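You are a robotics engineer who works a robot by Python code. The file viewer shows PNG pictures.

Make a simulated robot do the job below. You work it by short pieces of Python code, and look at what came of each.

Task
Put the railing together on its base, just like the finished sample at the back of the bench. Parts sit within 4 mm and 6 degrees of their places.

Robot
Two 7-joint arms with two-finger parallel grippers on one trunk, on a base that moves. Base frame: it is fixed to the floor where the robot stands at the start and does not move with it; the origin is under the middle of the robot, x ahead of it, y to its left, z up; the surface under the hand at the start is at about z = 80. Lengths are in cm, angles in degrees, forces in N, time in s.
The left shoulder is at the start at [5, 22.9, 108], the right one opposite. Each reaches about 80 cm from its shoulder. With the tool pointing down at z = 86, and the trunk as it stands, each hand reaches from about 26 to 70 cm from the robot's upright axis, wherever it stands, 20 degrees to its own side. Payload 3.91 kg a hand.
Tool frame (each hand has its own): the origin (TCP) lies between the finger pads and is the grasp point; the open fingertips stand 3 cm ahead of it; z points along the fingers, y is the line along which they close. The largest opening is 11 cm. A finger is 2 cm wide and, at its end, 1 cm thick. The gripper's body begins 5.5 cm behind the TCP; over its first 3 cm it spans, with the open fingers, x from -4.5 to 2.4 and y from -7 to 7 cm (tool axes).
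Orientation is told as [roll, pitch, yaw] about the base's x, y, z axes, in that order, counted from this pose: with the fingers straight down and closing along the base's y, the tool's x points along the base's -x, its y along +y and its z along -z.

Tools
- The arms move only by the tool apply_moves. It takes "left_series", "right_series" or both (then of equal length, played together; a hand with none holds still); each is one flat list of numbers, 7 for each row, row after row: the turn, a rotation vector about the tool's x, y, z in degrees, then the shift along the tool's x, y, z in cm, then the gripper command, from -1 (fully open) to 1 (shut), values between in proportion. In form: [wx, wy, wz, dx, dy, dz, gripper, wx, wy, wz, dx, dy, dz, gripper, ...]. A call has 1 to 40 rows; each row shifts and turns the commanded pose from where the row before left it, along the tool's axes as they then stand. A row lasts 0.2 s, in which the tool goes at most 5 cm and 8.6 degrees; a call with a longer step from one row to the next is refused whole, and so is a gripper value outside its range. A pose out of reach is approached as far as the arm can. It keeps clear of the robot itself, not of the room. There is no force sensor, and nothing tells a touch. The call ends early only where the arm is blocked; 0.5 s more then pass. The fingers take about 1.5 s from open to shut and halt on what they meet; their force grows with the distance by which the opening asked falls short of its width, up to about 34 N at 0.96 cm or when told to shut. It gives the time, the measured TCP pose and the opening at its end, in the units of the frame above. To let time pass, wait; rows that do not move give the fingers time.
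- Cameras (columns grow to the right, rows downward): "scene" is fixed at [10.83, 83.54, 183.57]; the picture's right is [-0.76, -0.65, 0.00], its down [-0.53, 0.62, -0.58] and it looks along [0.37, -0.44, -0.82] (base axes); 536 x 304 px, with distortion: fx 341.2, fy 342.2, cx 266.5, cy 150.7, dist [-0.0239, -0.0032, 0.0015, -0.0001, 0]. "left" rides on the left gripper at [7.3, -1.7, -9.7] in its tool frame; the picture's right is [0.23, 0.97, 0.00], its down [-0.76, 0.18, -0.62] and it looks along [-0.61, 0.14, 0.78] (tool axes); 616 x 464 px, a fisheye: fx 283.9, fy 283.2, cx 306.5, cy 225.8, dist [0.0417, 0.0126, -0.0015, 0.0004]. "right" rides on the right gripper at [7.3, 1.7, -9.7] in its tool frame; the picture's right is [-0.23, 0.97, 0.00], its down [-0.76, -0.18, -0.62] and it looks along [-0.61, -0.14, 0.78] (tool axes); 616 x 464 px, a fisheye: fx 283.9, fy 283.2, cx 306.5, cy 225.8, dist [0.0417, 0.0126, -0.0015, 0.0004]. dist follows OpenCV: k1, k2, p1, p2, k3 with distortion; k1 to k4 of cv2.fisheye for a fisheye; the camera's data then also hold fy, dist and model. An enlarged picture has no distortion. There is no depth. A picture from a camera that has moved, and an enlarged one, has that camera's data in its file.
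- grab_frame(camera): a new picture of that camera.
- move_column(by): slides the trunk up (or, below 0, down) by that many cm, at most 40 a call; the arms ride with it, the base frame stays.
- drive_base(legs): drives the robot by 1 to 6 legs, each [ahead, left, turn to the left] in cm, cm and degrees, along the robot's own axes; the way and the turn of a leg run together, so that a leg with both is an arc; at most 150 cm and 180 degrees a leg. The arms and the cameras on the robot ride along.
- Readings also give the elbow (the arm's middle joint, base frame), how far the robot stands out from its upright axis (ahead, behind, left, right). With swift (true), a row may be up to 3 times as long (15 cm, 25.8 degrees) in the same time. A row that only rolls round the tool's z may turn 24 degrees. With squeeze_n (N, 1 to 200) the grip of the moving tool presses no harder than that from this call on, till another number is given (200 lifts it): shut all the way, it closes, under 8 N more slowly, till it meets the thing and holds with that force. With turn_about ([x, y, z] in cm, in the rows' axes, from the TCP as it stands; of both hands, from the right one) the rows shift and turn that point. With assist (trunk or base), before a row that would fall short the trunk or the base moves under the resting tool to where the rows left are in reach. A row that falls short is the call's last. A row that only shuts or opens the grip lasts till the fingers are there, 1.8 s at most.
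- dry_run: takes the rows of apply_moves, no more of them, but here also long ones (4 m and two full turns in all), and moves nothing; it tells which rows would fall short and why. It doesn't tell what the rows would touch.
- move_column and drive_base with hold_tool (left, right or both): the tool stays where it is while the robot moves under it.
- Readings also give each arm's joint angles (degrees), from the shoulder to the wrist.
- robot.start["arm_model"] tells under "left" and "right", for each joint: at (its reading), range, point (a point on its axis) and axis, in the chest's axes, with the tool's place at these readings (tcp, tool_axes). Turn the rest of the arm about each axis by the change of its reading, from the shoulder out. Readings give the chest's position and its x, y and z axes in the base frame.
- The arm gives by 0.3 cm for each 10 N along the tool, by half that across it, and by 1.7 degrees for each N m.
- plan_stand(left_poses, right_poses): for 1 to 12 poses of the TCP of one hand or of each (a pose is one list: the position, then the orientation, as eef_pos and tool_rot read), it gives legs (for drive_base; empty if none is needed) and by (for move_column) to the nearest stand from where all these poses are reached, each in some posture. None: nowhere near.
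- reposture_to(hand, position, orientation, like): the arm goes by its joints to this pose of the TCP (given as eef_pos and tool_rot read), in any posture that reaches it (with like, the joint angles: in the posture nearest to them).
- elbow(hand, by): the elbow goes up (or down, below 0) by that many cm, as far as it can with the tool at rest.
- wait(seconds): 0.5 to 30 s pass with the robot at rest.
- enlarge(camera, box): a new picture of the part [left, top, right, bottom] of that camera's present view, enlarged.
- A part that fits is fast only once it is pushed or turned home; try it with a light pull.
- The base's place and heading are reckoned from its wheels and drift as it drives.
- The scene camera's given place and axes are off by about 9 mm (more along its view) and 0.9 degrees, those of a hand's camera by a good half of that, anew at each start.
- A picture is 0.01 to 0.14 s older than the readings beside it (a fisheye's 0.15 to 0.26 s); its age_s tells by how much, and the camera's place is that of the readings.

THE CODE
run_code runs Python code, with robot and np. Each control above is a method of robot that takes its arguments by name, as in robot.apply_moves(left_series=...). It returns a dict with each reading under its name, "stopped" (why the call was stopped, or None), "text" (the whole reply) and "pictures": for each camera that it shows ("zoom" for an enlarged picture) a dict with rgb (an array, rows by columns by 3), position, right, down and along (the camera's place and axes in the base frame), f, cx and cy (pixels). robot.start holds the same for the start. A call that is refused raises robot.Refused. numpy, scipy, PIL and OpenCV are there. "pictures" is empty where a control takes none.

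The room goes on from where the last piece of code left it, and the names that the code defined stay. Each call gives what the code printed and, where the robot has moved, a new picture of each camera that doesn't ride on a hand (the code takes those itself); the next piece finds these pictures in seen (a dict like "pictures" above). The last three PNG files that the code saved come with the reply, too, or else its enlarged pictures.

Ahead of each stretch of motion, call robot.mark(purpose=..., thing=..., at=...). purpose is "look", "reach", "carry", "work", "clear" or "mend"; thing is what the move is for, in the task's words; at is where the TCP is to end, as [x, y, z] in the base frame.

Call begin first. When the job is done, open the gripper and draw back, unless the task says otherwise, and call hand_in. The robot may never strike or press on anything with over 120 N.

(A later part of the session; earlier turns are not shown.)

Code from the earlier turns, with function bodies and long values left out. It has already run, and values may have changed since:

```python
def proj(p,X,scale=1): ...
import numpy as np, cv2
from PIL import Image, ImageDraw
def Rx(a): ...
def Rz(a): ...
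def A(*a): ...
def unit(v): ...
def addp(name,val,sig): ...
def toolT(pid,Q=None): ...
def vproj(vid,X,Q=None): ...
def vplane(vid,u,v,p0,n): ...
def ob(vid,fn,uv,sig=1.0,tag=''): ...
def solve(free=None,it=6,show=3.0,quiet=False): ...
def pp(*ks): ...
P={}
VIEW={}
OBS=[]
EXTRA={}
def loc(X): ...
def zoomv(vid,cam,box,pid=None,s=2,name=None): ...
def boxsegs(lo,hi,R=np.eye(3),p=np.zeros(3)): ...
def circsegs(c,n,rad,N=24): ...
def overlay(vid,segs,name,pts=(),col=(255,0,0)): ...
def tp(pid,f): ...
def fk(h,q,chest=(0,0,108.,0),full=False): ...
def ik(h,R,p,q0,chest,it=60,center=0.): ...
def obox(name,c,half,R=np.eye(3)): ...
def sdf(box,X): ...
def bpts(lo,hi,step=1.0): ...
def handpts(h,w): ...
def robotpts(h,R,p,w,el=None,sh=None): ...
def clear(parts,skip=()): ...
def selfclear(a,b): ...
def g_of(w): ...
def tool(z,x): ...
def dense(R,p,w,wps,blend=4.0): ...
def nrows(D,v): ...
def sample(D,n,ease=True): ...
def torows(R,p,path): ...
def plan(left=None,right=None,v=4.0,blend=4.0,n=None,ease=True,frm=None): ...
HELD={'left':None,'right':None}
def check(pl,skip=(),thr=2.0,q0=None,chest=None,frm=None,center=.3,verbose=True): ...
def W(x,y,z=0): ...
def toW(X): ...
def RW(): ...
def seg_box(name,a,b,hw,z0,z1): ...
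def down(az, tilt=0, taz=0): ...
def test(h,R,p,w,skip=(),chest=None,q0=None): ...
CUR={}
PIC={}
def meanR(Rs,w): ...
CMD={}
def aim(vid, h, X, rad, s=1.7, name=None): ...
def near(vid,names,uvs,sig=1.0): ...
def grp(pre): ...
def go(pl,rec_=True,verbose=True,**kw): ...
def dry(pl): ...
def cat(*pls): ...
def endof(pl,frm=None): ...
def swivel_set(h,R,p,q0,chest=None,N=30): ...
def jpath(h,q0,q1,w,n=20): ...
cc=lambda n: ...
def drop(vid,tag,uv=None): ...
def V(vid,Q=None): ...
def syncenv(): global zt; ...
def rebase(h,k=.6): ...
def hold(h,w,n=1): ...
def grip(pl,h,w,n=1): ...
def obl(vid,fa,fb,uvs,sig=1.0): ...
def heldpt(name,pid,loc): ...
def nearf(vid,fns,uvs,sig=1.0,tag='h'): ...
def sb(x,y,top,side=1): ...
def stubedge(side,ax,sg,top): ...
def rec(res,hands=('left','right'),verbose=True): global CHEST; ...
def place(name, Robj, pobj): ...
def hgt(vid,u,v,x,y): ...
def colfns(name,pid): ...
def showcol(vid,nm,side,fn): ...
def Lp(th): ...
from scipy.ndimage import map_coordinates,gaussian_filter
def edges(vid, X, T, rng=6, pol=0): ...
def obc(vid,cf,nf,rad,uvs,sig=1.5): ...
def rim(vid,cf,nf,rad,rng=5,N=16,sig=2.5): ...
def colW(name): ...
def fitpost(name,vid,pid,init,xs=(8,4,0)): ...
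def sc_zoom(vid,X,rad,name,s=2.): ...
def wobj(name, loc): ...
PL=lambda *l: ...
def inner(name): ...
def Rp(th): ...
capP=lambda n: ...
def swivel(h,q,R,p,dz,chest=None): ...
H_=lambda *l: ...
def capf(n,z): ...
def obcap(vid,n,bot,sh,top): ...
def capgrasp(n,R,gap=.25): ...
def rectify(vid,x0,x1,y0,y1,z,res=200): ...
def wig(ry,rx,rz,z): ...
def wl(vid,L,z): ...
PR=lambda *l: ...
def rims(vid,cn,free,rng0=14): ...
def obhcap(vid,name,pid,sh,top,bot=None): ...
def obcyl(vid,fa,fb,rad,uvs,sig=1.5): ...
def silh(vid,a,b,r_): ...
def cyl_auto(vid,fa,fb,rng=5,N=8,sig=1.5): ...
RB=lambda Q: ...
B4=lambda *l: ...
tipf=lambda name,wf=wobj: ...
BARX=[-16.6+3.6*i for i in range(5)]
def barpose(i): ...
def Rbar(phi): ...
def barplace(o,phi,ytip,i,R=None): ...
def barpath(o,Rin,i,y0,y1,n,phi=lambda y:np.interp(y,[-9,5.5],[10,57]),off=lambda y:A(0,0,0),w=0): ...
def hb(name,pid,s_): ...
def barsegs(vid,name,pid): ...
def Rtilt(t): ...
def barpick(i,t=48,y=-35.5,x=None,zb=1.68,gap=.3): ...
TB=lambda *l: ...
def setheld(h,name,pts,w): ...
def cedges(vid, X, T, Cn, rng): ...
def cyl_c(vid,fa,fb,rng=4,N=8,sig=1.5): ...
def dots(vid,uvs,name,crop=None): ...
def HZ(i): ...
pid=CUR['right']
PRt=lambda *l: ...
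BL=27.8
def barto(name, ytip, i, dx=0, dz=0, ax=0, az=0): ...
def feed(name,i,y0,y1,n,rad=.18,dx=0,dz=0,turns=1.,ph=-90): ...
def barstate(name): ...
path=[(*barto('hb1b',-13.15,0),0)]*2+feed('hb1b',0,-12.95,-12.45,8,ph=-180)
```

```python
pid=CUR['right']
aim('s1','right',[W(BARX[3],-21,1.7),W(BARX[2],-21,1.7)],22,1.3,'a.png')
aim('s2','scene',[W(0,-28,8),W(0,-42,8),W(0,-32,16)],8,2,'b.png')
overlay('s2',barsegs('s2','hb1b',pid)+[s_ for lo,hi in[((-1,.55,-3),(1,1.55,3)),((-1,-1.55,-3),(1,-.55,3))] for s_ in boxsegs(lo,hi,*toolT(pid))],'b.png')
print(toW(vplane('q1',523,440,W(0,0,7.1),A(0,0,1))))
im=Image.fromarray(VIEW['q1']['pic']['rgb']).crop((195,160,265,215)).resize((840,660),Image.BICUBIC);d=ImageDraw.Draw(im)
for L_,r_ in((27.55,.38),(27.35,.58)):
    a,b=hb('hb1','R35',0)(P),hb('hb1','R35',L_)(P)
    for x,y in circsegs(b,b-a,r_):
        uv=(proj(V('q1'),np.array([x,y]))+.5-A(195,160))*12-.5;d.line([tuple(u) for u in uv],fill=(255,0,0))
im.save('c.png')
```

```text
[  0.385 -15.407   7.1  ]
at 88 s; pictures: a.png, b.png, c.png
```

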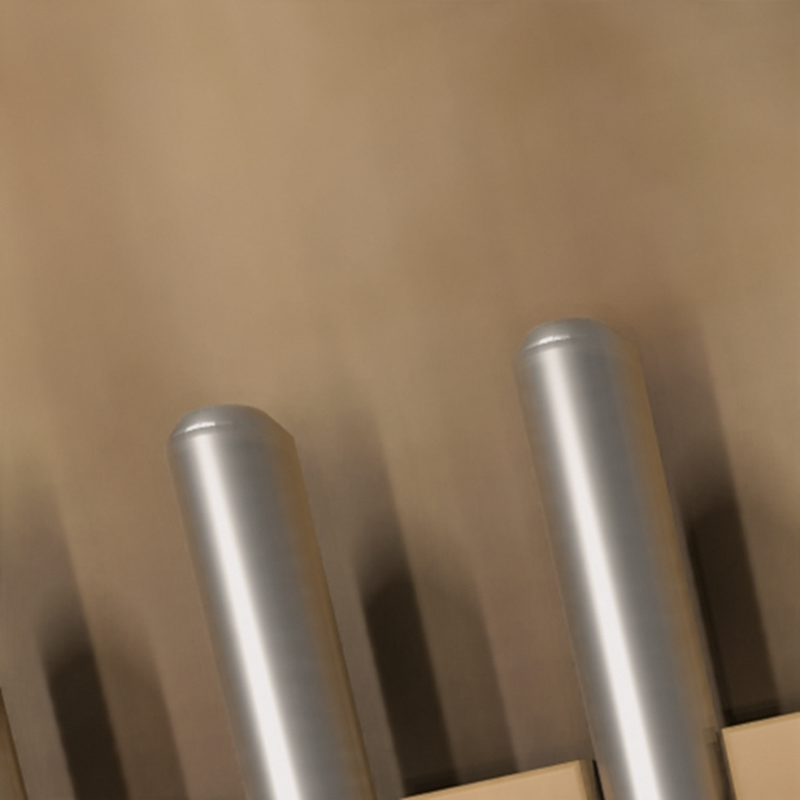

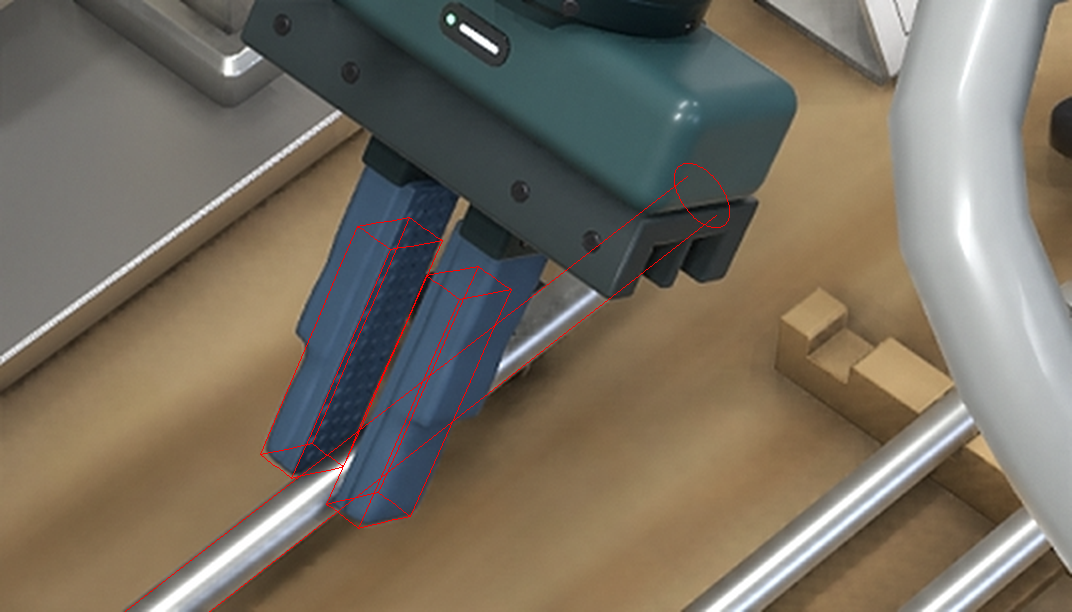

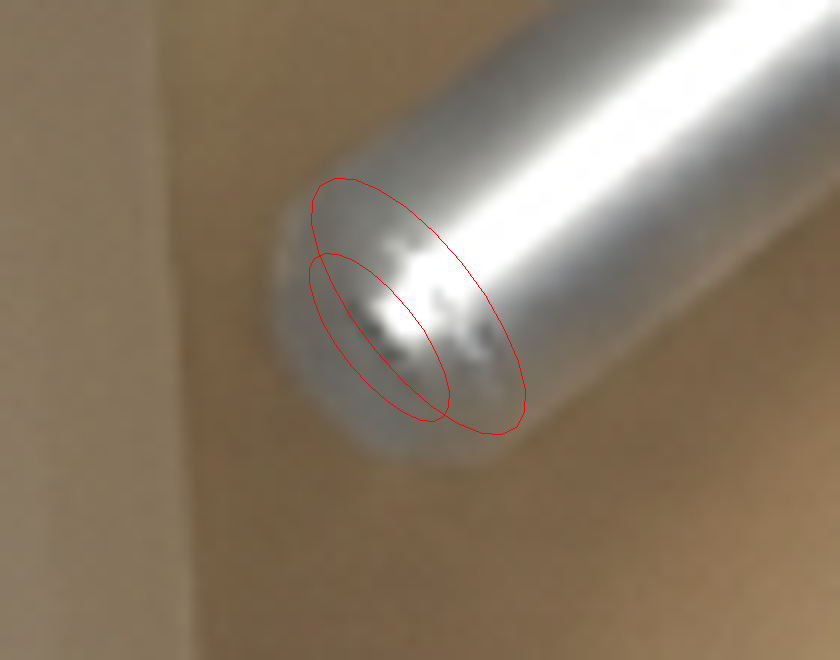

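```python
P['dbar'][3]=27.78;BL=27.78
R,p,_=CMD['right']
res=go({'right':[(R,p+RW()@A(0,-.6,0),0),(R,p+RW()@A(0,-1.,0),0),(R,p+RW()@A(0,-1.,0),0)]});barstate('hb1b')
pid=CUR['right']
aim('t1','scene',[W(0,-11,7),W(0,-11,16),W(0,-22,7)],6,2.4)
zoomv('t2','right',[195,0,325,110],pid,1.6,'b.png')
```

```text
L38 W [ 0.07 20.89  8.27] w 1.75 -cmd [ 0.06 -0.    0.03] [ 0.08 -0.05  0.03] fk- [ 0.01 -0.08 -0.  ] q [59, 66, -68, 61, -28, 97, -105] el [39, 80, 101]
R38 W [  0.1  -30.36   9.88] w 1.1 -cmd [ 0.06 -0.03  0.06] [0.21 0.1  0.02] fk- [-0.07  0.   -0.01] q [105, 55, -111, 118, -70, 51, -31] el [46, -18, 112]
t 88.6 trunk 107.72 stopped None
tip [  0.055 -13.491   7.558] head [  0.066 -41.271   7.462]
at 89 s; pictures: scene, b.png
```

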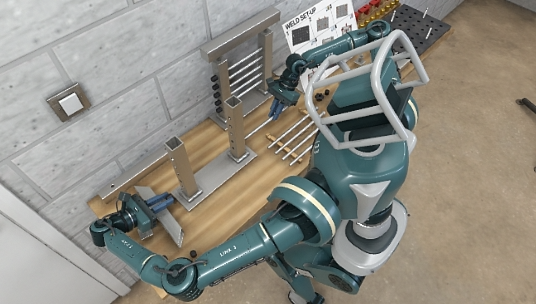

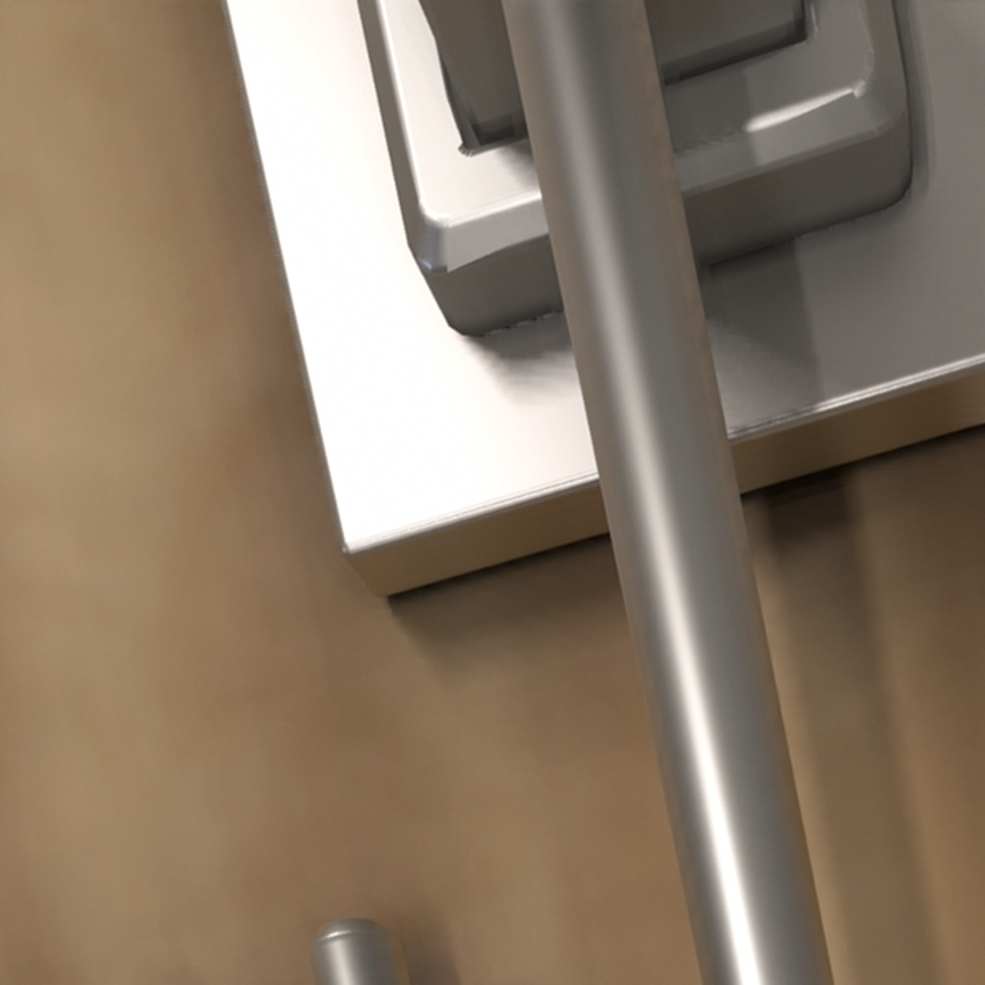

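```python
addp('hb1c',P['hb1b'].copy(),A(.15,.04,.15,.01,1.5,.3));addp('pRu',P['pR'].copy(),A(.08,.1,.04,.1,.1,.5));PRu=lambda *l:wobj('pRu',l)
obcyl('t2',hb('hb1c',pid,0),hb('hb1c',pid,10),RB,[(503,2),(545,210),(598,475),(699,980),(645,2),(682,195),(731,440),(831,975)],3)
print(obl('t2','base_frT','base_flT',[(224,2),(342,540)],3),obl('t2','base_frT','base_brT',[(360,549),(980,359)],3))
nearf('t2',colW('colR'),[(464,151),(811,38)],4)
u1=cyl_c('t1',hb('hb1c',pid,15),hb('hb1c',pid,25.5),5,10);print(rims('t1',[(PRu(0,2,z),PRu(0,3,z)) for z in(18,14,10,6)],['pRu'],7))
solve(free=['hb1c','pRu','pose_'+pid],quiet=True);pp('hb1c','pRu','pose_'+pid)
t_=toW(hb('hb1c',pid,BL)(P));h_=toW(PRu(0,-2,6)(P));print('tip',t_,'head',toW(hb('hb1c',pid,0)(P)),'hole',h_,'diag',(t_-h_)@A(.85,0,.53))
for k in EXTRA:
    if k.endswith('_t2') or (k.endswith('_t1') and k[0]=='Y'): print(k,np.round(EXTRA[k](P),1))
dots('t1',u1,'a.png',(520,0,1200,520))
```

```text
[0. 1.] [5. 0.]
t2 2:8 3:9
[16, 16, 16, 16]
hb1c [-10.607  -0.011  -3.507   0.    -30.387  -0.142] +- [0.143 0.035 0.128 0.01  0.333 0.105]
pRu [ -0.032 -10.936   1.444   0.028   0.055   0.677] +- [0.034 0.021 0.038 0.06  0.088 0.42 ]
pose_R38 [-0.032  0.023  0.008  0.007  0.004  0.009] +- [0.03  0.034 0.038 0.048 0.05  0.048]
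tip [  0.003 -13.471   7.652] head [  0.034 -41.251   7.476] hole [ -0.003 -12.939   7.443] diag 0.11503603529936497
Y151_t2 [0.5 0.4 0.5 0.5 0.4 0.4 0.8 0.5]
L152_t2 [-0.4 -0.2]
L153_t2 [ 0.8 -0.2]
Y154_t1 [ 0.1 -0.   0.1  0.2  0.2  0.3  0.4  0.5  0.9 -3.2  0.8  0.7  0.5  0.5  0.5]
at 89 s; pictures: a.png
```

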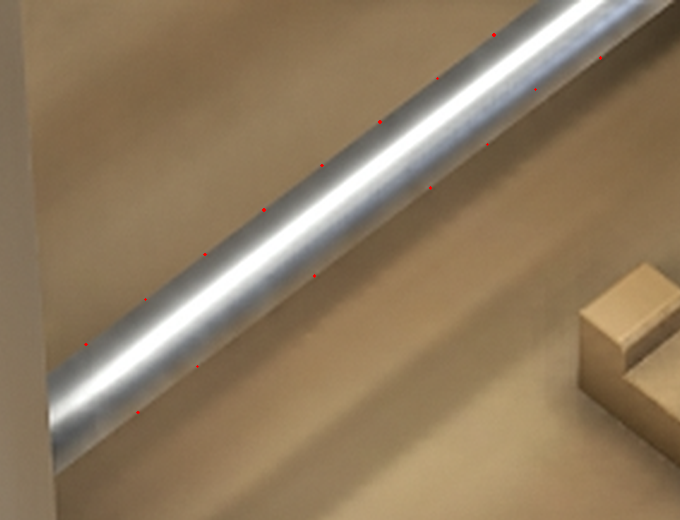

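```python
P['pR'][:]=P['pRu'];P['dbar'][0]=.59
def scenebar(name,pid,vid,i,ytip,post='pR',s0=None):
    # diagonal offset of the bar's line from the holes' line, as the scene camera sees it
    Pp=lambda *l:wobj(post,l)
    s1=BL-2.4-max(0,ytip+13);s0=s0 or max(s1-10,14.5)
    aim(vid,'scene',[W(0,-11,HZ(i)),W(0,-11,HZ(i)+4),W(0,-11,HZ(i)-4),W(0,ytip-BL+s0,HZ(i))],7,2.)
    keys=set(EXTRA);nm=name+'_'+vid;addp(nm,P[name].copy(),A(.01,.01,.01,.01,1.5,.01));pn=post+'_'+vid;addp(pn,P[post].copy(),A(.08,.1,.02,.1,.1,.1))
    cyl_c(vid,hb(nm,pid,s0),hb(nm,pid,s1),5,10)
    for j in range(max(0,i-1),min(5,i+2)): rim(vid,wobj(pn,(0,2,6+4*j)),wobj(pn,(0,3,6+4*j)),lambda Q:Q['rhole'][0],5)
    solve(free=[nm,pn],quiet=True)
    t_=toW(hb(nm,pid,BL)(P));h_=toW(wobj(pn,(0,-2,6+4*i))(P))
    for k in set(EXTRA)-keys: del EXTRA[k]
    print(' tip',np.round(t_,2),'hole',np.round(h_,2),'diag %.3f'%((t_-h_)@A(.85,0,.53)),'angle %.2f'%P[nm][4]);return t_,h_
rebase('right',1)
res=go({'right':[(*barto('hb1c',-13.4,0),0),(*barto('hb1c',-13.25,0),0),(*barto('hb1c',-13.25,0),0)]});barstate('hb1c')
t_,h_=scenebar('hb1c',CUR['right'],'u1',0,-13.25)
```

```text
L39 W [ 0.07 20.88  8.28] w 1.75 -cmd [ 0.06 -0.01  0.04] [ 0.08 -0.05  0.03] fk- [ 0.01 -0.07  0.02] q [59, 66, -68, 61, -28, 97, -105] el [39, 80, 101]
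R39 W [  0.05 -30.11   9.76] w 1.1 -cmd [ 0.01 -0.01 -0.02] [ 0.35  0.08 -0.06] fk- [-0.03 -0.03 -0.04] q [105, 54, -111, 118, -71, 51, -31] el [46, -18, 112]
t 89.3 trunk 107.75 stopped None
tip [  0.022 -13.244   7.518] head [ -0.005 -41.023   7.353]
 tip [  0.02 -13.24   7.58] hole [  0.01 -12.94   7.44] diag 0.084 angle -30.25
at 89 s; pictures: scene, 265_zoom.png
```

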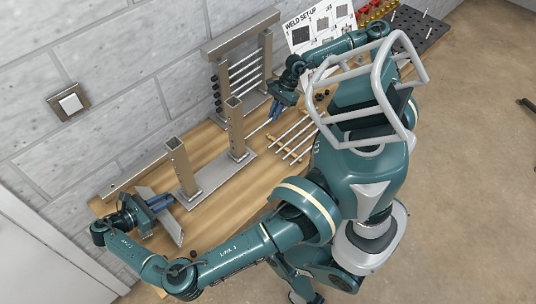

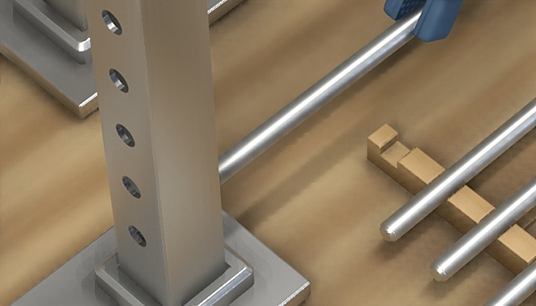

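```python
def nudge(h,d,n=2,rec_=True,verbose=True):
    R,p,w=CMD[h];return go({h:[(R,p+RW()@A(*d)*min(1,(k+1)/max(1,n-1)),w) for k in range(n)]},rec_=rec_,verbose=verbose)
nudge('right',(-.01,.05,-.15));t_,h_=scenebar('hb1c',CUR['right'],'u2',0,-13.2)
if abs((t_-h_)@A(.85,0,.53))<.04:
    nudge('right',(0,.65,0),4);barstate('hb1c');t_,h_=scenebar('hb1c',CUR['right'],'u3',0,-12.6)
```

```text
L40 W [ 0.07 20.88  8.28] w 1.75 -cmd [ 0.06 -0.01  0.05] [ 0.09 -0.05  0.03] fk- [ 0.01 -0.07  0.02] q [59, 66, -68, 61, -28, 97, -105] el [39, 80, 101]
R40 W [  0.08 -30.13   9.67] w 1.1 -cmd [ 0.05 -0.08  0.04] [ 0.38  0.11 -0.04] fk- [-0.08 -0.03 -0.05] q [105, 54, -111, 118, -71, 51, -31] el [46, -18, 112]
t 89.9 trunk 107.76 stopped None
 tip [  0.05 -13.26   7.44] hole [  0.01 -12.94   7.44] diag 0.036 angle -30.37
L41 W [ 0.07 20.88  8.26] w 1.75 -cmd [ 0.06 -0.01  0.02] [ 0.09 -0.05  0.03] fk- [ 0.01 -0.07 -0.01] q [59, 66, -68, 61, -28, 97, -105] el [39, 80, 101]
R41 W [  0.05 -29.44   9.62] w 1.1 -cmd [ 0.02 -0.04 -0.01] [0.32 0.11 0.  ] fk- [ 0.01 -0.01 -0.  ] q [104, 53, -111, 117, -71, 50, -30] el [46, -17, 112]
t 90.7 trunk 107.71 stopped None
tip [  0.008 -12.572   7.369] head [  0.01  -40.352   7.219]
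 tip [  0.01 -12.57   7.55] hole [  0.02 -12.95   7.44] diag 0.050 angle -30.01
at 91 s; pictures: scene, 270_zoom.png, 274_zoom.png
```

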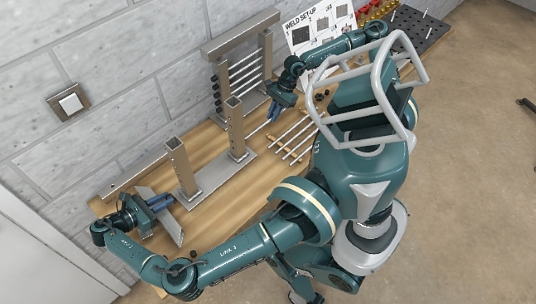

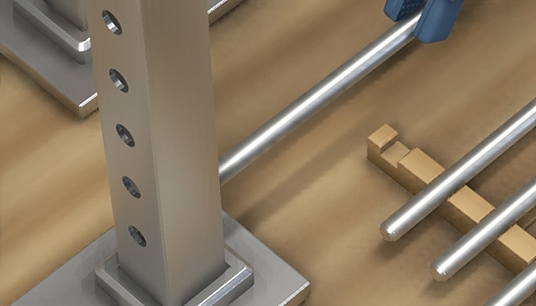

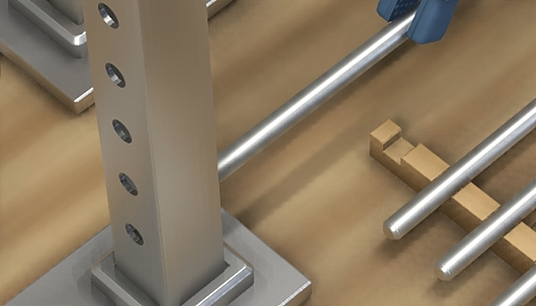

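```python
R,p,_=CMD['right']
res=go(plan(right=[(R,p+RW()@A(0,1.5,.08)),(R,p+RW()@A(0,4.,.08))],v=.8,blend=.3));barstate('hb1c')
t_,h_=scenebar('hb1c',CUR['right'],'u4',0,-8.6,s0=14.3)
```

```text
L42 W [ 0.07 20.88  8.27] w 1.75 -cmd [ 0.07 -0.01  0.03] [ 0.09 -0.05  0.03] fk- [ 0.   -0.07  0.  ] q [59, 66, -68, 61, -28, 97, -105] el [39, 80, 101]
R42 W [  0.08 -25.4    9.73] w 1.1 -cmd [0.05 0.   0.02] [ 0.2   0.11 -0.03] fk- [-0.04  0.01 -0.02] q [104, 46, -110, 116, -73, 48, -23] el [50, -14, 113]
t 92.6 trunk 107.73 stopped None
tip [ 0.045 -8.537  7.444] head [  0.031 -36.317   7.351]
 tip [ 0.05 -8.54  7.51] hole [  0.01 -12.93   7.44] diag 0.063 angle -30.25
at 93 s; pictures: scene, 279_zoom.png
```

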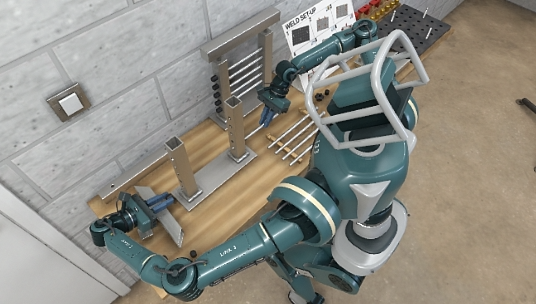

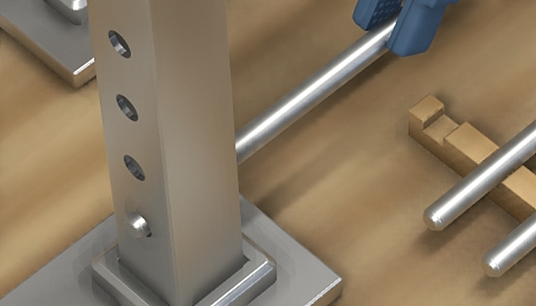

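```python
R,p,_=CMD['right']
pl=plan(right=[(R,p+RW()@A(0,7.3,0))],v=2.)
check(pl,thr=1.5,skip=(('postR','held'),('stubR','held')))
ytip=-8.54+7.3;yh=ytip-BL
def headpose(yh,i,dz=0,dx=0,t=78,ov=.8):
    # fingers' leading corner reaches to ov from the head's outer face; head's inner face at yh
    R=Rtilt(t);c=W(dx,yh-.9+ov,HZ(i)+dz)
    return R,c-RW()[:,1]*.95*np.cos(np.radians(t))-R[:,2]*3
def barenv(name,yh,i,dz=0):
    obox(name,W(0,yh+BL/2,HZ(i)),(.6,BL/2,.6),RW());obox(name+'h',W(0,yh-.45,HZ(i)+dz),(.88,.45,.88),RW())
barenv('barA',yh,0,-.5);hs=HELD['right'];HELD['right']=None
Rh,ph=headpose(yh,0,-.5);f=endof(pl);f['right']=(f['right'][0],f['right'][1],2.9)
pl2=plan(right=[(Rtilt(42),W(0,yh+2.5,HZ(0)+2),3),(Rh,ph+RW()@A(0,-.3,0),3)],frm=f,v=3,blend=2)
check(pl2,frm=f,thr=2.5)
```

```text
rows 6 ikerr {'right': 0.0} self 19.0 ('held', 'held', 5)
  near: ['r postR-cam 1.5@5']
  right q end [97.0, 33.0, -102.0, 110.0, -81.0, 51.0, -12.0] margin [67.0, 56.0, 39.0, 28.0, 83.0, 64.0, 150.0] elbow [54.0, -9.0, 111.0]
rows 12 ikerr {'right': 0.0} self 33.8 ('upper', 'upper', 0)
  near: ['r barAh-finger 0.6@11', 'r barA-finger 0.8@0', 'r knob0-body 2.0@11']
  right q end [51.0, 68.0, -74.0, 108.0, -22.0, 44.0, -98.0] margin [68.0, 58.0, 40.0, 27.0, 87.0, 69.0, 74.0] elbow [38.0, -21.0, 100.0]
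at 93 s; pictures: none, as the robot has not moved
```

```python
HELD['right']=hs
res=go(pl);barstate('hb1c');HELD['right']=None
R,p,_=CMD['right'];robot.mark(purpose='reach',thing='head of the first bar',at=list(ph))
go({'right':[(R,p,2.9)]},rec_=False)
pl2=plan(right=[(Rtilt(42),W(0,yh+2.5,HZ(0)+2),3),(Rh,ph,3)],v=3,blend=2)
res=go(pl2)
aim('v1','right',[W(0,yh,HZ(0)),W(0,-13,HZ(0)),W(0,-13,HZ(1))],35,1.6,'b.png')
aim('v2','scene',[W(0,3,HZ(0)),W(0,-31,HZ(0))],8,2.4,'a.png')
```

```text
L43 W [ 0.06 20.91  8.25] w 1.75 -cmd [0.05 0.02 0.01] [ 0.12 -0.02  0.05] fk- [-0.01 -0.02 -0.02] q [59, 66, -68, 61, -28, 97, -106] el [39, 80, 101]
R43 W [  0.11 -18.05   9.72] w 1.1 -cmd [0.08 0.05 0.01] [0.32 0.14 0.08] fk- [-0.02 -0.03 -0.  ] q [103, 32, -109, 110, -76, 45, -14] el [53, -8, 113]
t 94.2 trunk 107.95 stopped None
tip [ 0.04 -1.18  7.47] head [  0.078 -28.96    7.32 ]
L44 W [ 0.05 20.92  8.27] w 1.75 -cmd [0.04 0.03 0.03] [ 0.12 -0.03  0.02] fk- [ 0.   -0.02 -0.02] q [59, 66, -68, 61, -28, 97, -106] el [39, 80, 101]
R44 W [ -0.02 -32.36   7.63] w 2.91 -cmd [-0.02 -0.11  0.06] [ 0.1   0.01 -0.12] fk- [-0.02  0.02 -0.01] q [56, 68, -80, 108, -19, 42, -102] el [39, -21, 100]
t 97.9 trunk 107.97 stopped None
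at 98 s; pictures: scene, b.png, a.png
```

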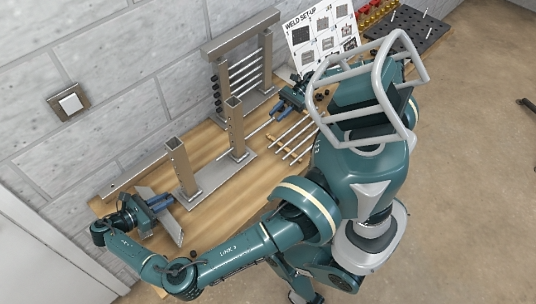

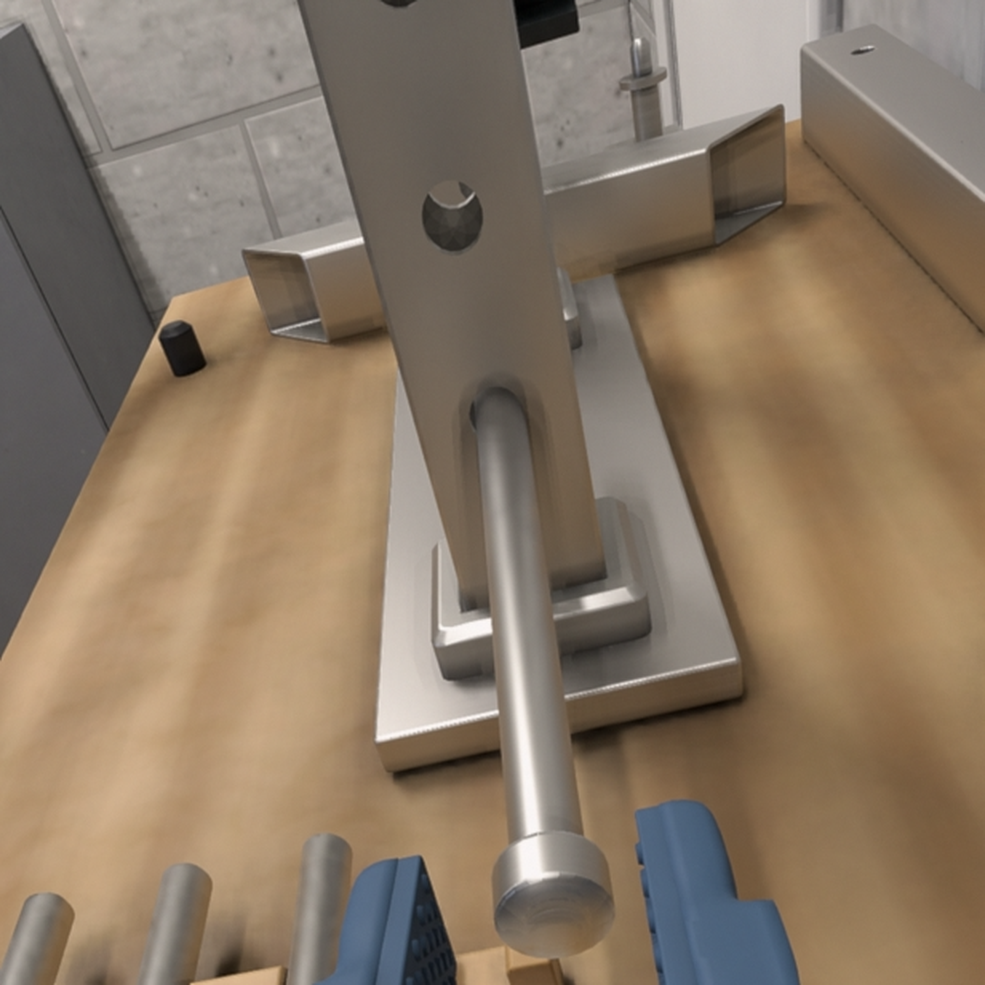

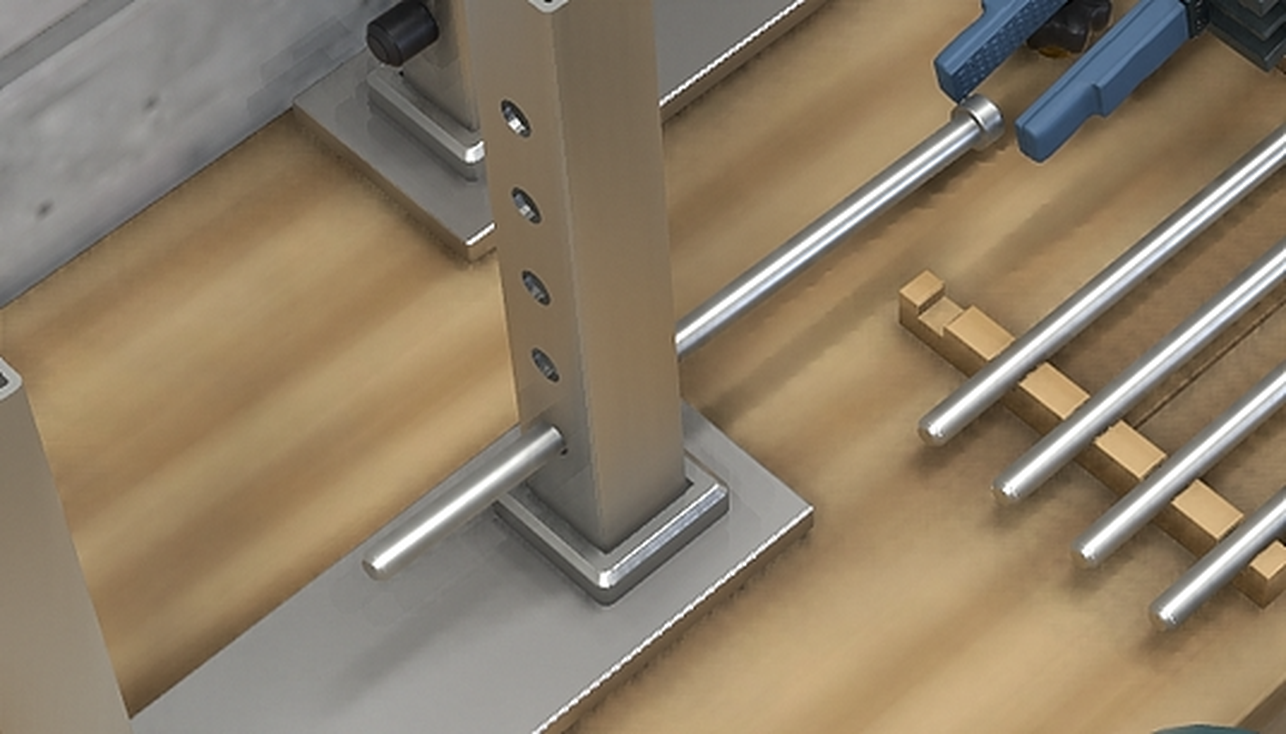

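```python
addp('fb1',[0,yh,HZ(0)-.5,1.6,0,0],A(.3,.3,.5,1.5,.01,1));FB=lambda *l:wobj('fb1',l)
obcyl('v1',FB(0,0,0),FB(0,10,0),RB,[(476,425),(492,610),(508,835),(527,425),(551,600),(581,830)],2)
obc('v1',FB(0,0,0),FB(0,1,0),lambda Q:Q['dbar'][1],[(497,862),(520,838),(550,831),(590,841),(607,868)],2)
obc('v1',wobj('fb1',lambda Q:(0,-Q['dbar'][2]+.1,0)),FB(0,1,0),lambda Q:Q['dbar'][1],[(494,915),(520,878),(555,869),(598,885),(614,915),(560,956)],2)
ob('v2',tipf('fb1'),(371,570),1,'tip')
solve(free=['fb1'],quiet=True)
cyl_c('v2',FB(0,1,0),FB(0,12,0),3);cyl_c('v2',FB(0,22,0),FB(0,27,0),3,5)
addp('pRv',P['pR'].copy(),A(.08,.1,.02,.4,.1,.5));PRv=lambda *l:wobj('pRv',l)
print(rims('v2',[(PRv(0,2,z),PRv(0,3,z)) for z in(22,18,14,10)],['pRv'],4.9),rims('v1',[(PRv(0,-2,10),PRv(0,-3,10))],['pRv'],8))
solve(free=['fb1','pRv','pose_'+CUR['right']],quiet=True);pp('fb1','pRv','pose_'+CUR['right'],'dbar')
for s_ in(0,16,19.75,BL): print(toW(FB(0,s_,0)(P)))
print(toW(PRv(0,-2,6)(P)),toW(PRv(0,2,6)(P)))
```

```text
[12, 13, 16, 16] [15]
fb1 [  0.116 -28.944   6.772   2.108  -0.      0.058] +- [0.032 0.071 0.06  0.386 0.01  0.166]
pRv [ -0.004 -11.043   1.457  -0.558   0.135   0.244] +- [0.034 0.034 0.018 0.112 0.092 0.418]
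pose_R44 [ 0.02  -0.008 -0.031 -0.009  0.004 -0.016] +- [0.031 0.043 0.033 0.048 0.05  0.049]
dbar [ 0.59   0.879  0.903 27.78 ] +- [0.016 0.033 0.045 0.086]
[  0.116 -28.944   6.772]
[  0.099 -12.955   7.36 ]
[ 0.096 -9.207  7.498]
[ 0.087 -1.183  7.794]
[  0.018 -12.984   7.476] [ 0.001 -8.984  7.437]
at 98 s; pictures: none, as the robot has not moved
```

```python
rebase('right',.8)
hc=toW(FB(0,-.45,0)(P));Rh,ph=headpose(toW(FB(0,0,0)(P))[1],0,hc[2]-HZ(0),hc[0])
go({'right':[(Rh,ph,2.6),(Rh,ph,2.6),(Rh,ph,0)]})
Rg,pg_=toolT(CUR['right']);oh=Rg.T@(FB(0,0,0)(P)-pg_);oh[1]=0;print(oh)
def headto(o,yh,i,dx,dz,t=76):
    R=Rtilt(t);return R,W(dx,yh,HZ(i)+dz)-R@o
pl=plan(right=[headto(oh,-25,0,.1,-.25),headto(oh,-22,0,.1,-.12),headto(oh,7.5-BL,0,.1,-.12)],v=1.5,blend=1)
robot.mark(purpose='work',thing='first bar through the left post',at=list(headto(oh,-13,0,.1,-.1)[1]))
res=go(pl)
aim('w1','right',[W(0,-20.5,HZ(0)),W(0,-13,HZ(0)),W(0,-13,HZ(1))],35,1.5,'b.png')
aim('w2','scene',[W(0,13,HZ(0)),W(0,13,HZ(2)),W(0,-10,HZ(0))],8,2.4,'a.png')
```

```text
L45 W [ 0.05 20.91  8.26] w 1.75 -cmd [0.04 0.02 0.02] [ 0.12 -0.03  0.02] fk- [ 0.   -0.02 -0.02] q [59, 66, -68, 61, -28, 97, -106] el [39, 80, 101]
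R45 W [  0.07 -32.16   7.37] w 1.71 -cmd [-0.05  0.02 -0.01] [ 0.1   0.03 -0.16] fk- [ 0.03 -0.02 -0.  ] q [56, 67, -80, 108, -19, 42, -102] el [39, -21, 100]
t 98.8 trunk 107.96 stopped None
[0.077 0.    3.272]
L46 W [ 0.06 20.88  8.29] w 1.75 -cmd [ 0.05 -0.01  0.05] [ 0.12 -0.05  0.  ] fk- [ 0.02 -0.05  0.  ] q [59, 66, -68, 61, -28, 97, -106] el [39, 80, 101]
R46 W [  0.14 -23.49   8.11] w 1.68 -cmd [ 0.04 -0.02  0.08] [ 0.38 -0.08 -0.04] fk- [ 0.03 -0.04 -0.02] q [64, 56, -87, 110, -27, 28, -90] el [44, -18, 100]
t 100.8 trunk 107.9 stopped None
at 101 s; pictures: scene, b.png, a.png
```

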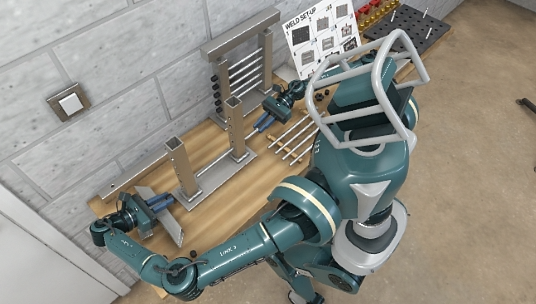

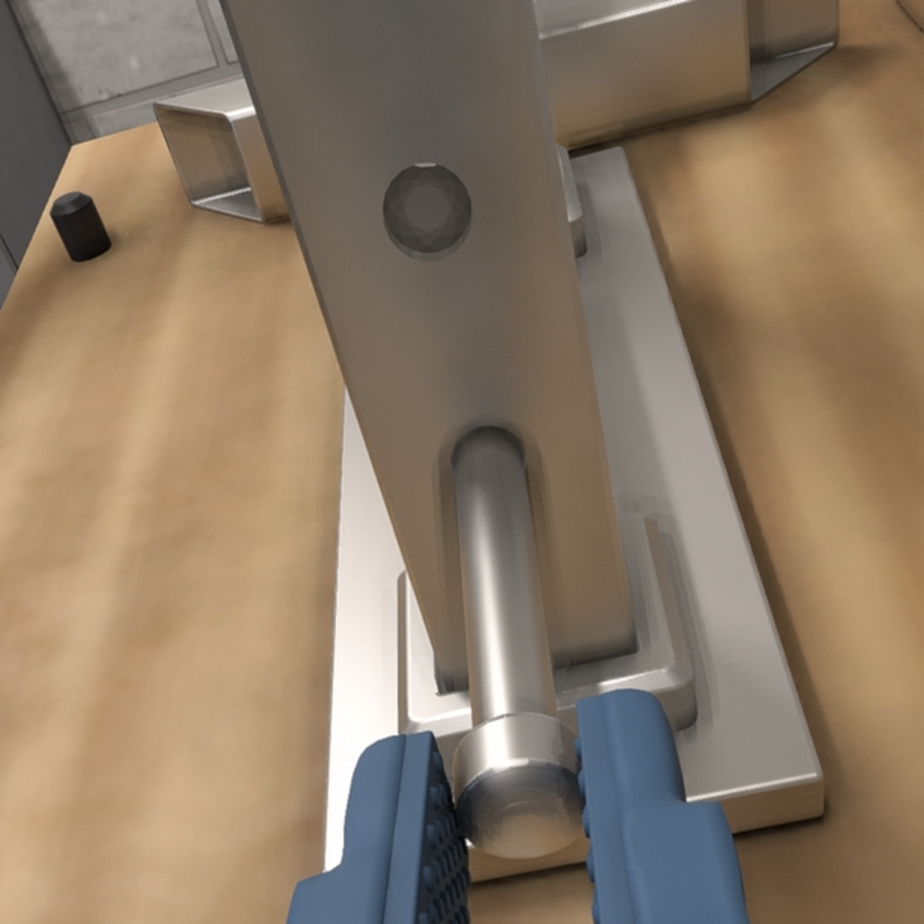

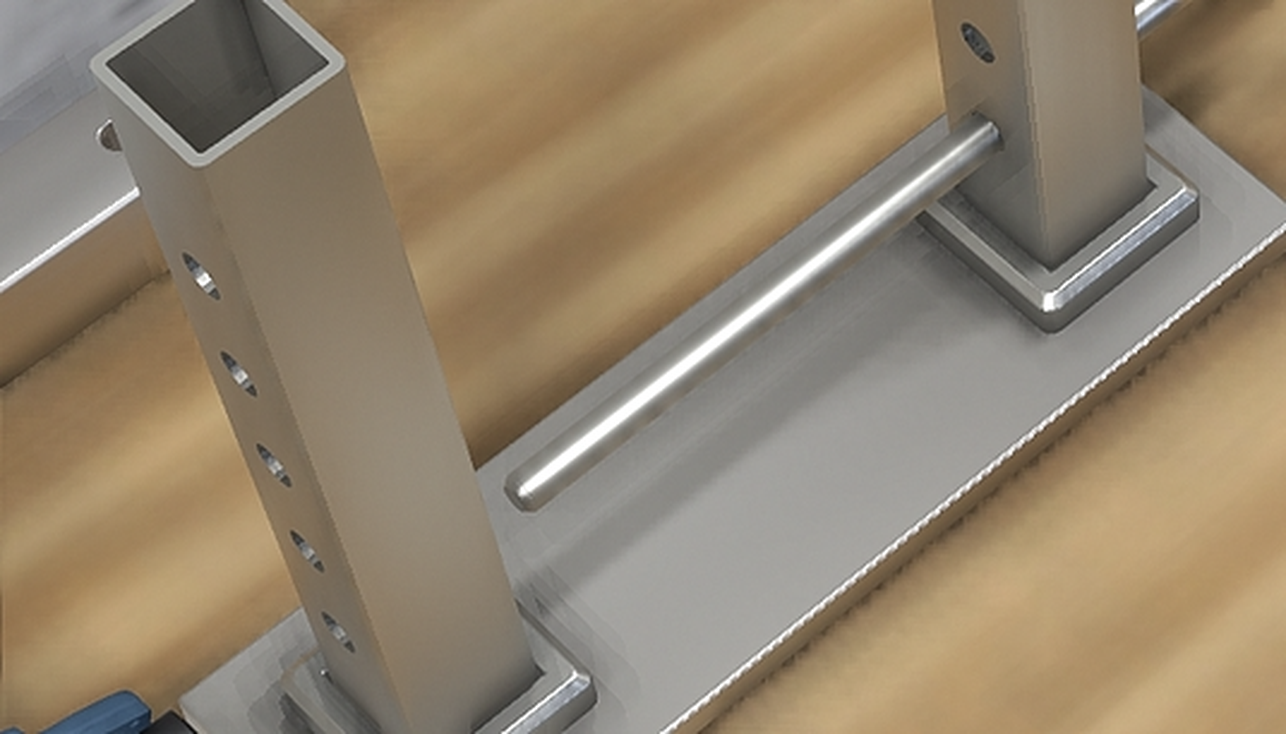

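```python
def oedges(vid,X,T,Cn,ri=2.,ro=4.,thr=1.2):
    v=VIEW[vid];q=V(vid);g=gaussian_filter(v['pic']['rgb'].astype(float),(.7,.7,0))
    a=proj(q,X);t=proj(q,X+.01*T)-a;t/=np.linalg.norm(t,axis=1)[:,None];n=np.c_[-t[:,1],t[:,0]];n*=np.sign(((a-proj(q,Cn))*n).sum(1))[:,None]
    s_=np.arange(-ri,ro+.01,.2);out=[]
    for p0,n0,t0 in zip(a,n,t):
        if not(12<p0[0]<g.shape[1]-12 and 12<p0[1]<g.shape[0]-12): continue
        pts=p0+s_[:,None,None]*n0+np.arange(-6,7)[None,:,None]*t0
        pr=np.stack([map_coordinates(g[...,c],[pts[...,1],pts[...,0]],order=1).mean(1) for c in range(3)],1);gr=np.gradient(pr,.2,axis=0)
        m=np.hypot(np.maximum(gr.mean(1),0),1.5*(gr[:,0]-gr[:,2]));pk=[i for i in range(1,len(m)-1) if m[i]>=m[i-1] and m[i]>m[i+1] and m[i]>thr]
        if pk:
            i=max([i for i in pk if m[i]>.55*max(m[j] for j in pk)]);out.append((p0+s_[i]*n0+.5)*v['s']-.5)
    return out
def cyl_o(vid,fa,fb,ri=2.,ro=4.,N=8,sig=1.2):
    uv=[];a0,b0=fa(P),fb(P)
    for a,b in silh(vid,a0,b0,P['dbar'][0]): uv+=oedges(vid,np.linspace(a,b,N),np.tile(unit(b-a),(N,1)),np.linspace(a0,b0,N),ri,ro)
    obcyl(vid,fa,fb,RB,uv,sig);return uv
KEEP=set(EXTRA)-{k for k in EXTRA if k.split('_')[-1] in('t1','t2','v1','v2','q1','q2','o1','o2','p3')}
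for k in set(EXTRA)-KEEP: del EXTRA[k]
OBS[:]=[o for o in OBS if o[0] not in('t2','v2','o1','p2')]
pid=CUR['right'];Rg,pg_=toolT(pid);h0=toW(pg_+Rg@oh);print(h0)
addp('fb2',[*h0,0,0,0],A(.1,.08,.1,1,.01,1));FB=lambda *l:wobj('fb2',l)
addp('pRw',P['pR'].copy(),A(.06,.1,.02,.3,.1,.5));PRw=lambda *l:wobj('pRw',l);addp('pLw',P['pL'].copy(),A(.05,.08,.03,.1,.1,.5));PLw=lambda *l:wobj('pLw',l)
obcyl('w1',FB(0,0,0),FB(0,10,0),RB,[(454,475),(463,600),(472,720),(526,465),(541,600),(555,712)],2)
obc('w1',FB(0,0,0),FB(0,1,0),lambda Q:Q['dbar'][1],[(456,750),(480,722),(512,713),(550,719),(574,742)],2)
ob('w2',tipf('fb2'),(513,497),1.2,'tip')
print(rims('w1',[(PRw(0,-2,10),PRw(0,-3,10))],['pRw'],8),rims('w2',[(PRw(0,2,10),PRw(0,3,10))],['pRw'],4.9),rims('w2',[(PLw(0,2,z),PLw(0,3,z)) for z in(22,18,14,10,6)],['pLw'],4.9))
fr=['fb2','pRw','pLw','pose_'+pid];solve(free=fr,quiet=True)
u=cyl_o('w2',FB(0,13.5,0),FB(0,27,0),N=10);solve(free=fr,quiet=True);pp(*fr)
for s_ in(0,7.3,11.1,BL): print(toW(FB(0,s_,0)(P)))
print('holes',toW(PRw(0,-2,6)(P)),toW(PRw(0,2,6)(P)),toW(PLw(0,-2,6)(P)),toW(PLw(0,2,6)(P)))
dots('w2',u+[tuple(vproj('w2',FB(0,BL,0)(P))[0])],'a.png',(450,80,1050,560))
```

```text
[  0.147 -20.291   7.417]
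[16] [16] [13, 13, 16, 16, 16]
fb2 [  0.082 -20.321   7.361  -0.132  -0.      0.115] +- [0.034 0.053 0.05  0.396 0.01  0.222]
pRw [  0.012 -10.932   1.454  -0.028   0.076   0.814] +- [0.032 0.05  0.018 0.256 0.097 0.437]
pLw [ 0.052 11.025  1.405 -0.036  0.039  0.67 ] +- [0.03  0.01  0.029 0.033 0.084 0.338]
pose_R46 [-0.041 -0.019 -0.043 -0.009 -0.002  0.011] +- [0.03  0.042 0.029 0.049 0.05  0.049]
[  0.082 -20.321   7.361]
[  0.068 -13.021   7.345]
[ 0.06  -9.221  7.336]
[0.026 7.459 7.297]
holes [  0.048 -12.929   7.455] [-0.009 -8.93   7.453] [0.079 9.029 7.407] [ 0.032 13.028  7.404]
at 101 s; pictures: a.png
```

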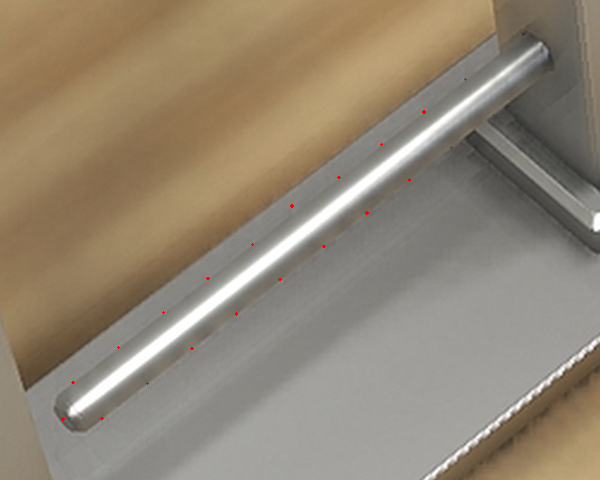

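```python
def tipcheck(vid,i,yh,prev,pL='pLw',sA=None):
    # scene only: keep the pivot at the right post's far wall, find the tip's diagonal offset from the left hole
    aim(vid,'scene',[W(0,13,HZ(i)),W(0,13,HZ(i)+4),W(0,-9,HZ(i))],7,2.)
    nm='fb_'+vid;addp(nm,[P[prev][0],yh,P[prev][2],P[prev][3],0,P[prev][5]],A(.06,.001,.1,1,.001,.15));F=lambda *l:wobj(nm,l);keys=set(EXTRA)
    u=cyl_o(vid,F(0,-6.5-yh,0),F(0,min(BL-.7,7-yh),0),N=12);solve(free=[nm],quiet=True)
    for k in set(EXTRA)-keys: del EXTRA[k]
    u=cyl_o(vid,F(0,-6.5-yh,0),F(0,min(BL-.7,7-yh),0),N=12);solve(free=[nm],quiet=True)
    for k in set(EXTRA)-keys: del EXTRA[k]
    t_=toW(F(0,9-yh,0)(P));h_=toW(wobj(pL,(0,-2,6+4*i))(P));dg=(t_-h_)@A(.86,0,.51)
    print(' n',len(u),'line at wall',np.round(t_,2),'hole',np.round(h_,2),'diag %.3f'%dg);dots(vid,u,'a.png');return dg
for k in set(EXTRA)-KEEP: del EXTRA[k]
nudge('right',(-.02,1.15,-.07),3)
dg=tipcheck('x1',0,-19.15,'fb2')
```

```text
L47 W [ 0.04 20.88  8.27] w 1.75 -cmd [ 0.04 -0.01  0.03] [ 0.12 -0.01  0.  ] fk- [ 0.   -0.05 -0.02] q [59, 66, -68, 61, -28, 97, -106] el [39, 80, 101]
R47 W [  0.03 -22.34   8.12] w 1.68 -cmd [-0.05 -0.01  0.15] [ 0.45 -0.02 -0.16] fk- [ 0.03 -0.01 -0.  ] q [64, 54, -87, 110, -27, 27, -89] el [45, -18, 99]
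t 101.5 trunk 107.93 stopped None
 n 24 line at wall [-0.    9.    7.32] hole [0.08 9.03 7.41] diag -0.115
at 102 s; pictures: scene, a.png
```

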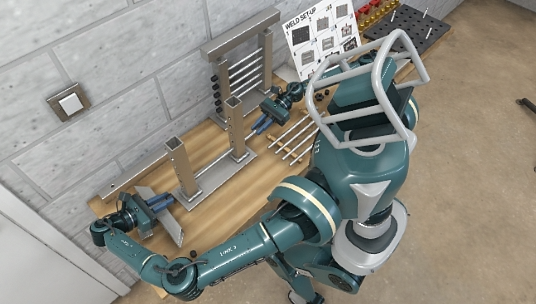

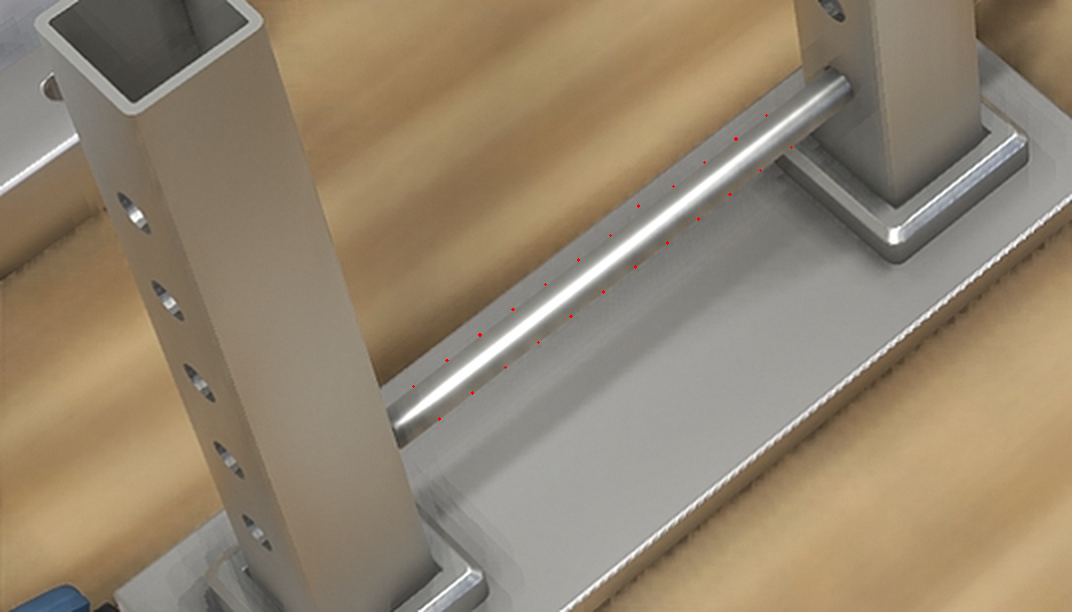

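```python
nudge('right',(-.02,.1,-.12),2)
dg=tipcheck('x2',0,-19.05,'fb2')
if abs(dg)<.06:
    nudge('right',(0,.75,0),4);dg=tipcheck('x3',0,-18.3,'fb2')
```

```text
L48 W [ 0.04 20.88  8.26] w 1.75 -cmd [ 0.04 -0.01  0.02] [ 0.12 -0.01  0.  ] fk- [ 0.   -0.05 -0.03] q [59, 66, -68, 61, -28, 97, -106] el [39, 80, 101]
R48 W [  0.   -22.2    7.97] w 1.68 -cmd [-0.05  0.02  0.13] [ 0.52 -0.02 -0.28] fk- [ 0.02 -0.02  0.01] q [64, 54, -87, 110, -28, 26, -89] el [45, -18, 99]
t 102.0 trunk 107.91 stopped None
 n 24 line at wall [-0.01  9.    7.64] hole [0.08 9.03 7.41] diag 0.045
L49 W [ 0.08 20.82  8.35] w 1.75 -cmd [ 0.07 -0.08  0.11] [ 0.14 -0.    0.02] fk- [-0.03  0.02 -0.03] q [59, 66, -68, 61, -28, 97, -106] el [39, 80, 101]
R49 W [ -0.02 -21.84   8.02] w 1.68 -cmd [-0.11 -0.36  0.18] [ 0.35  0.08 -0.05] fk- [0.04 0.02 0.01] q [64, 54, -88, 110, -28, 26, -89] el [45, -17, 99]
t 102.9 trunk 108.0 stopped None
 n 24 line at wall [-0.01  9.    7.72] hole [0.08 9.03 7.41] diag 0.087
at 103 s; pictures: scene, a.png
```

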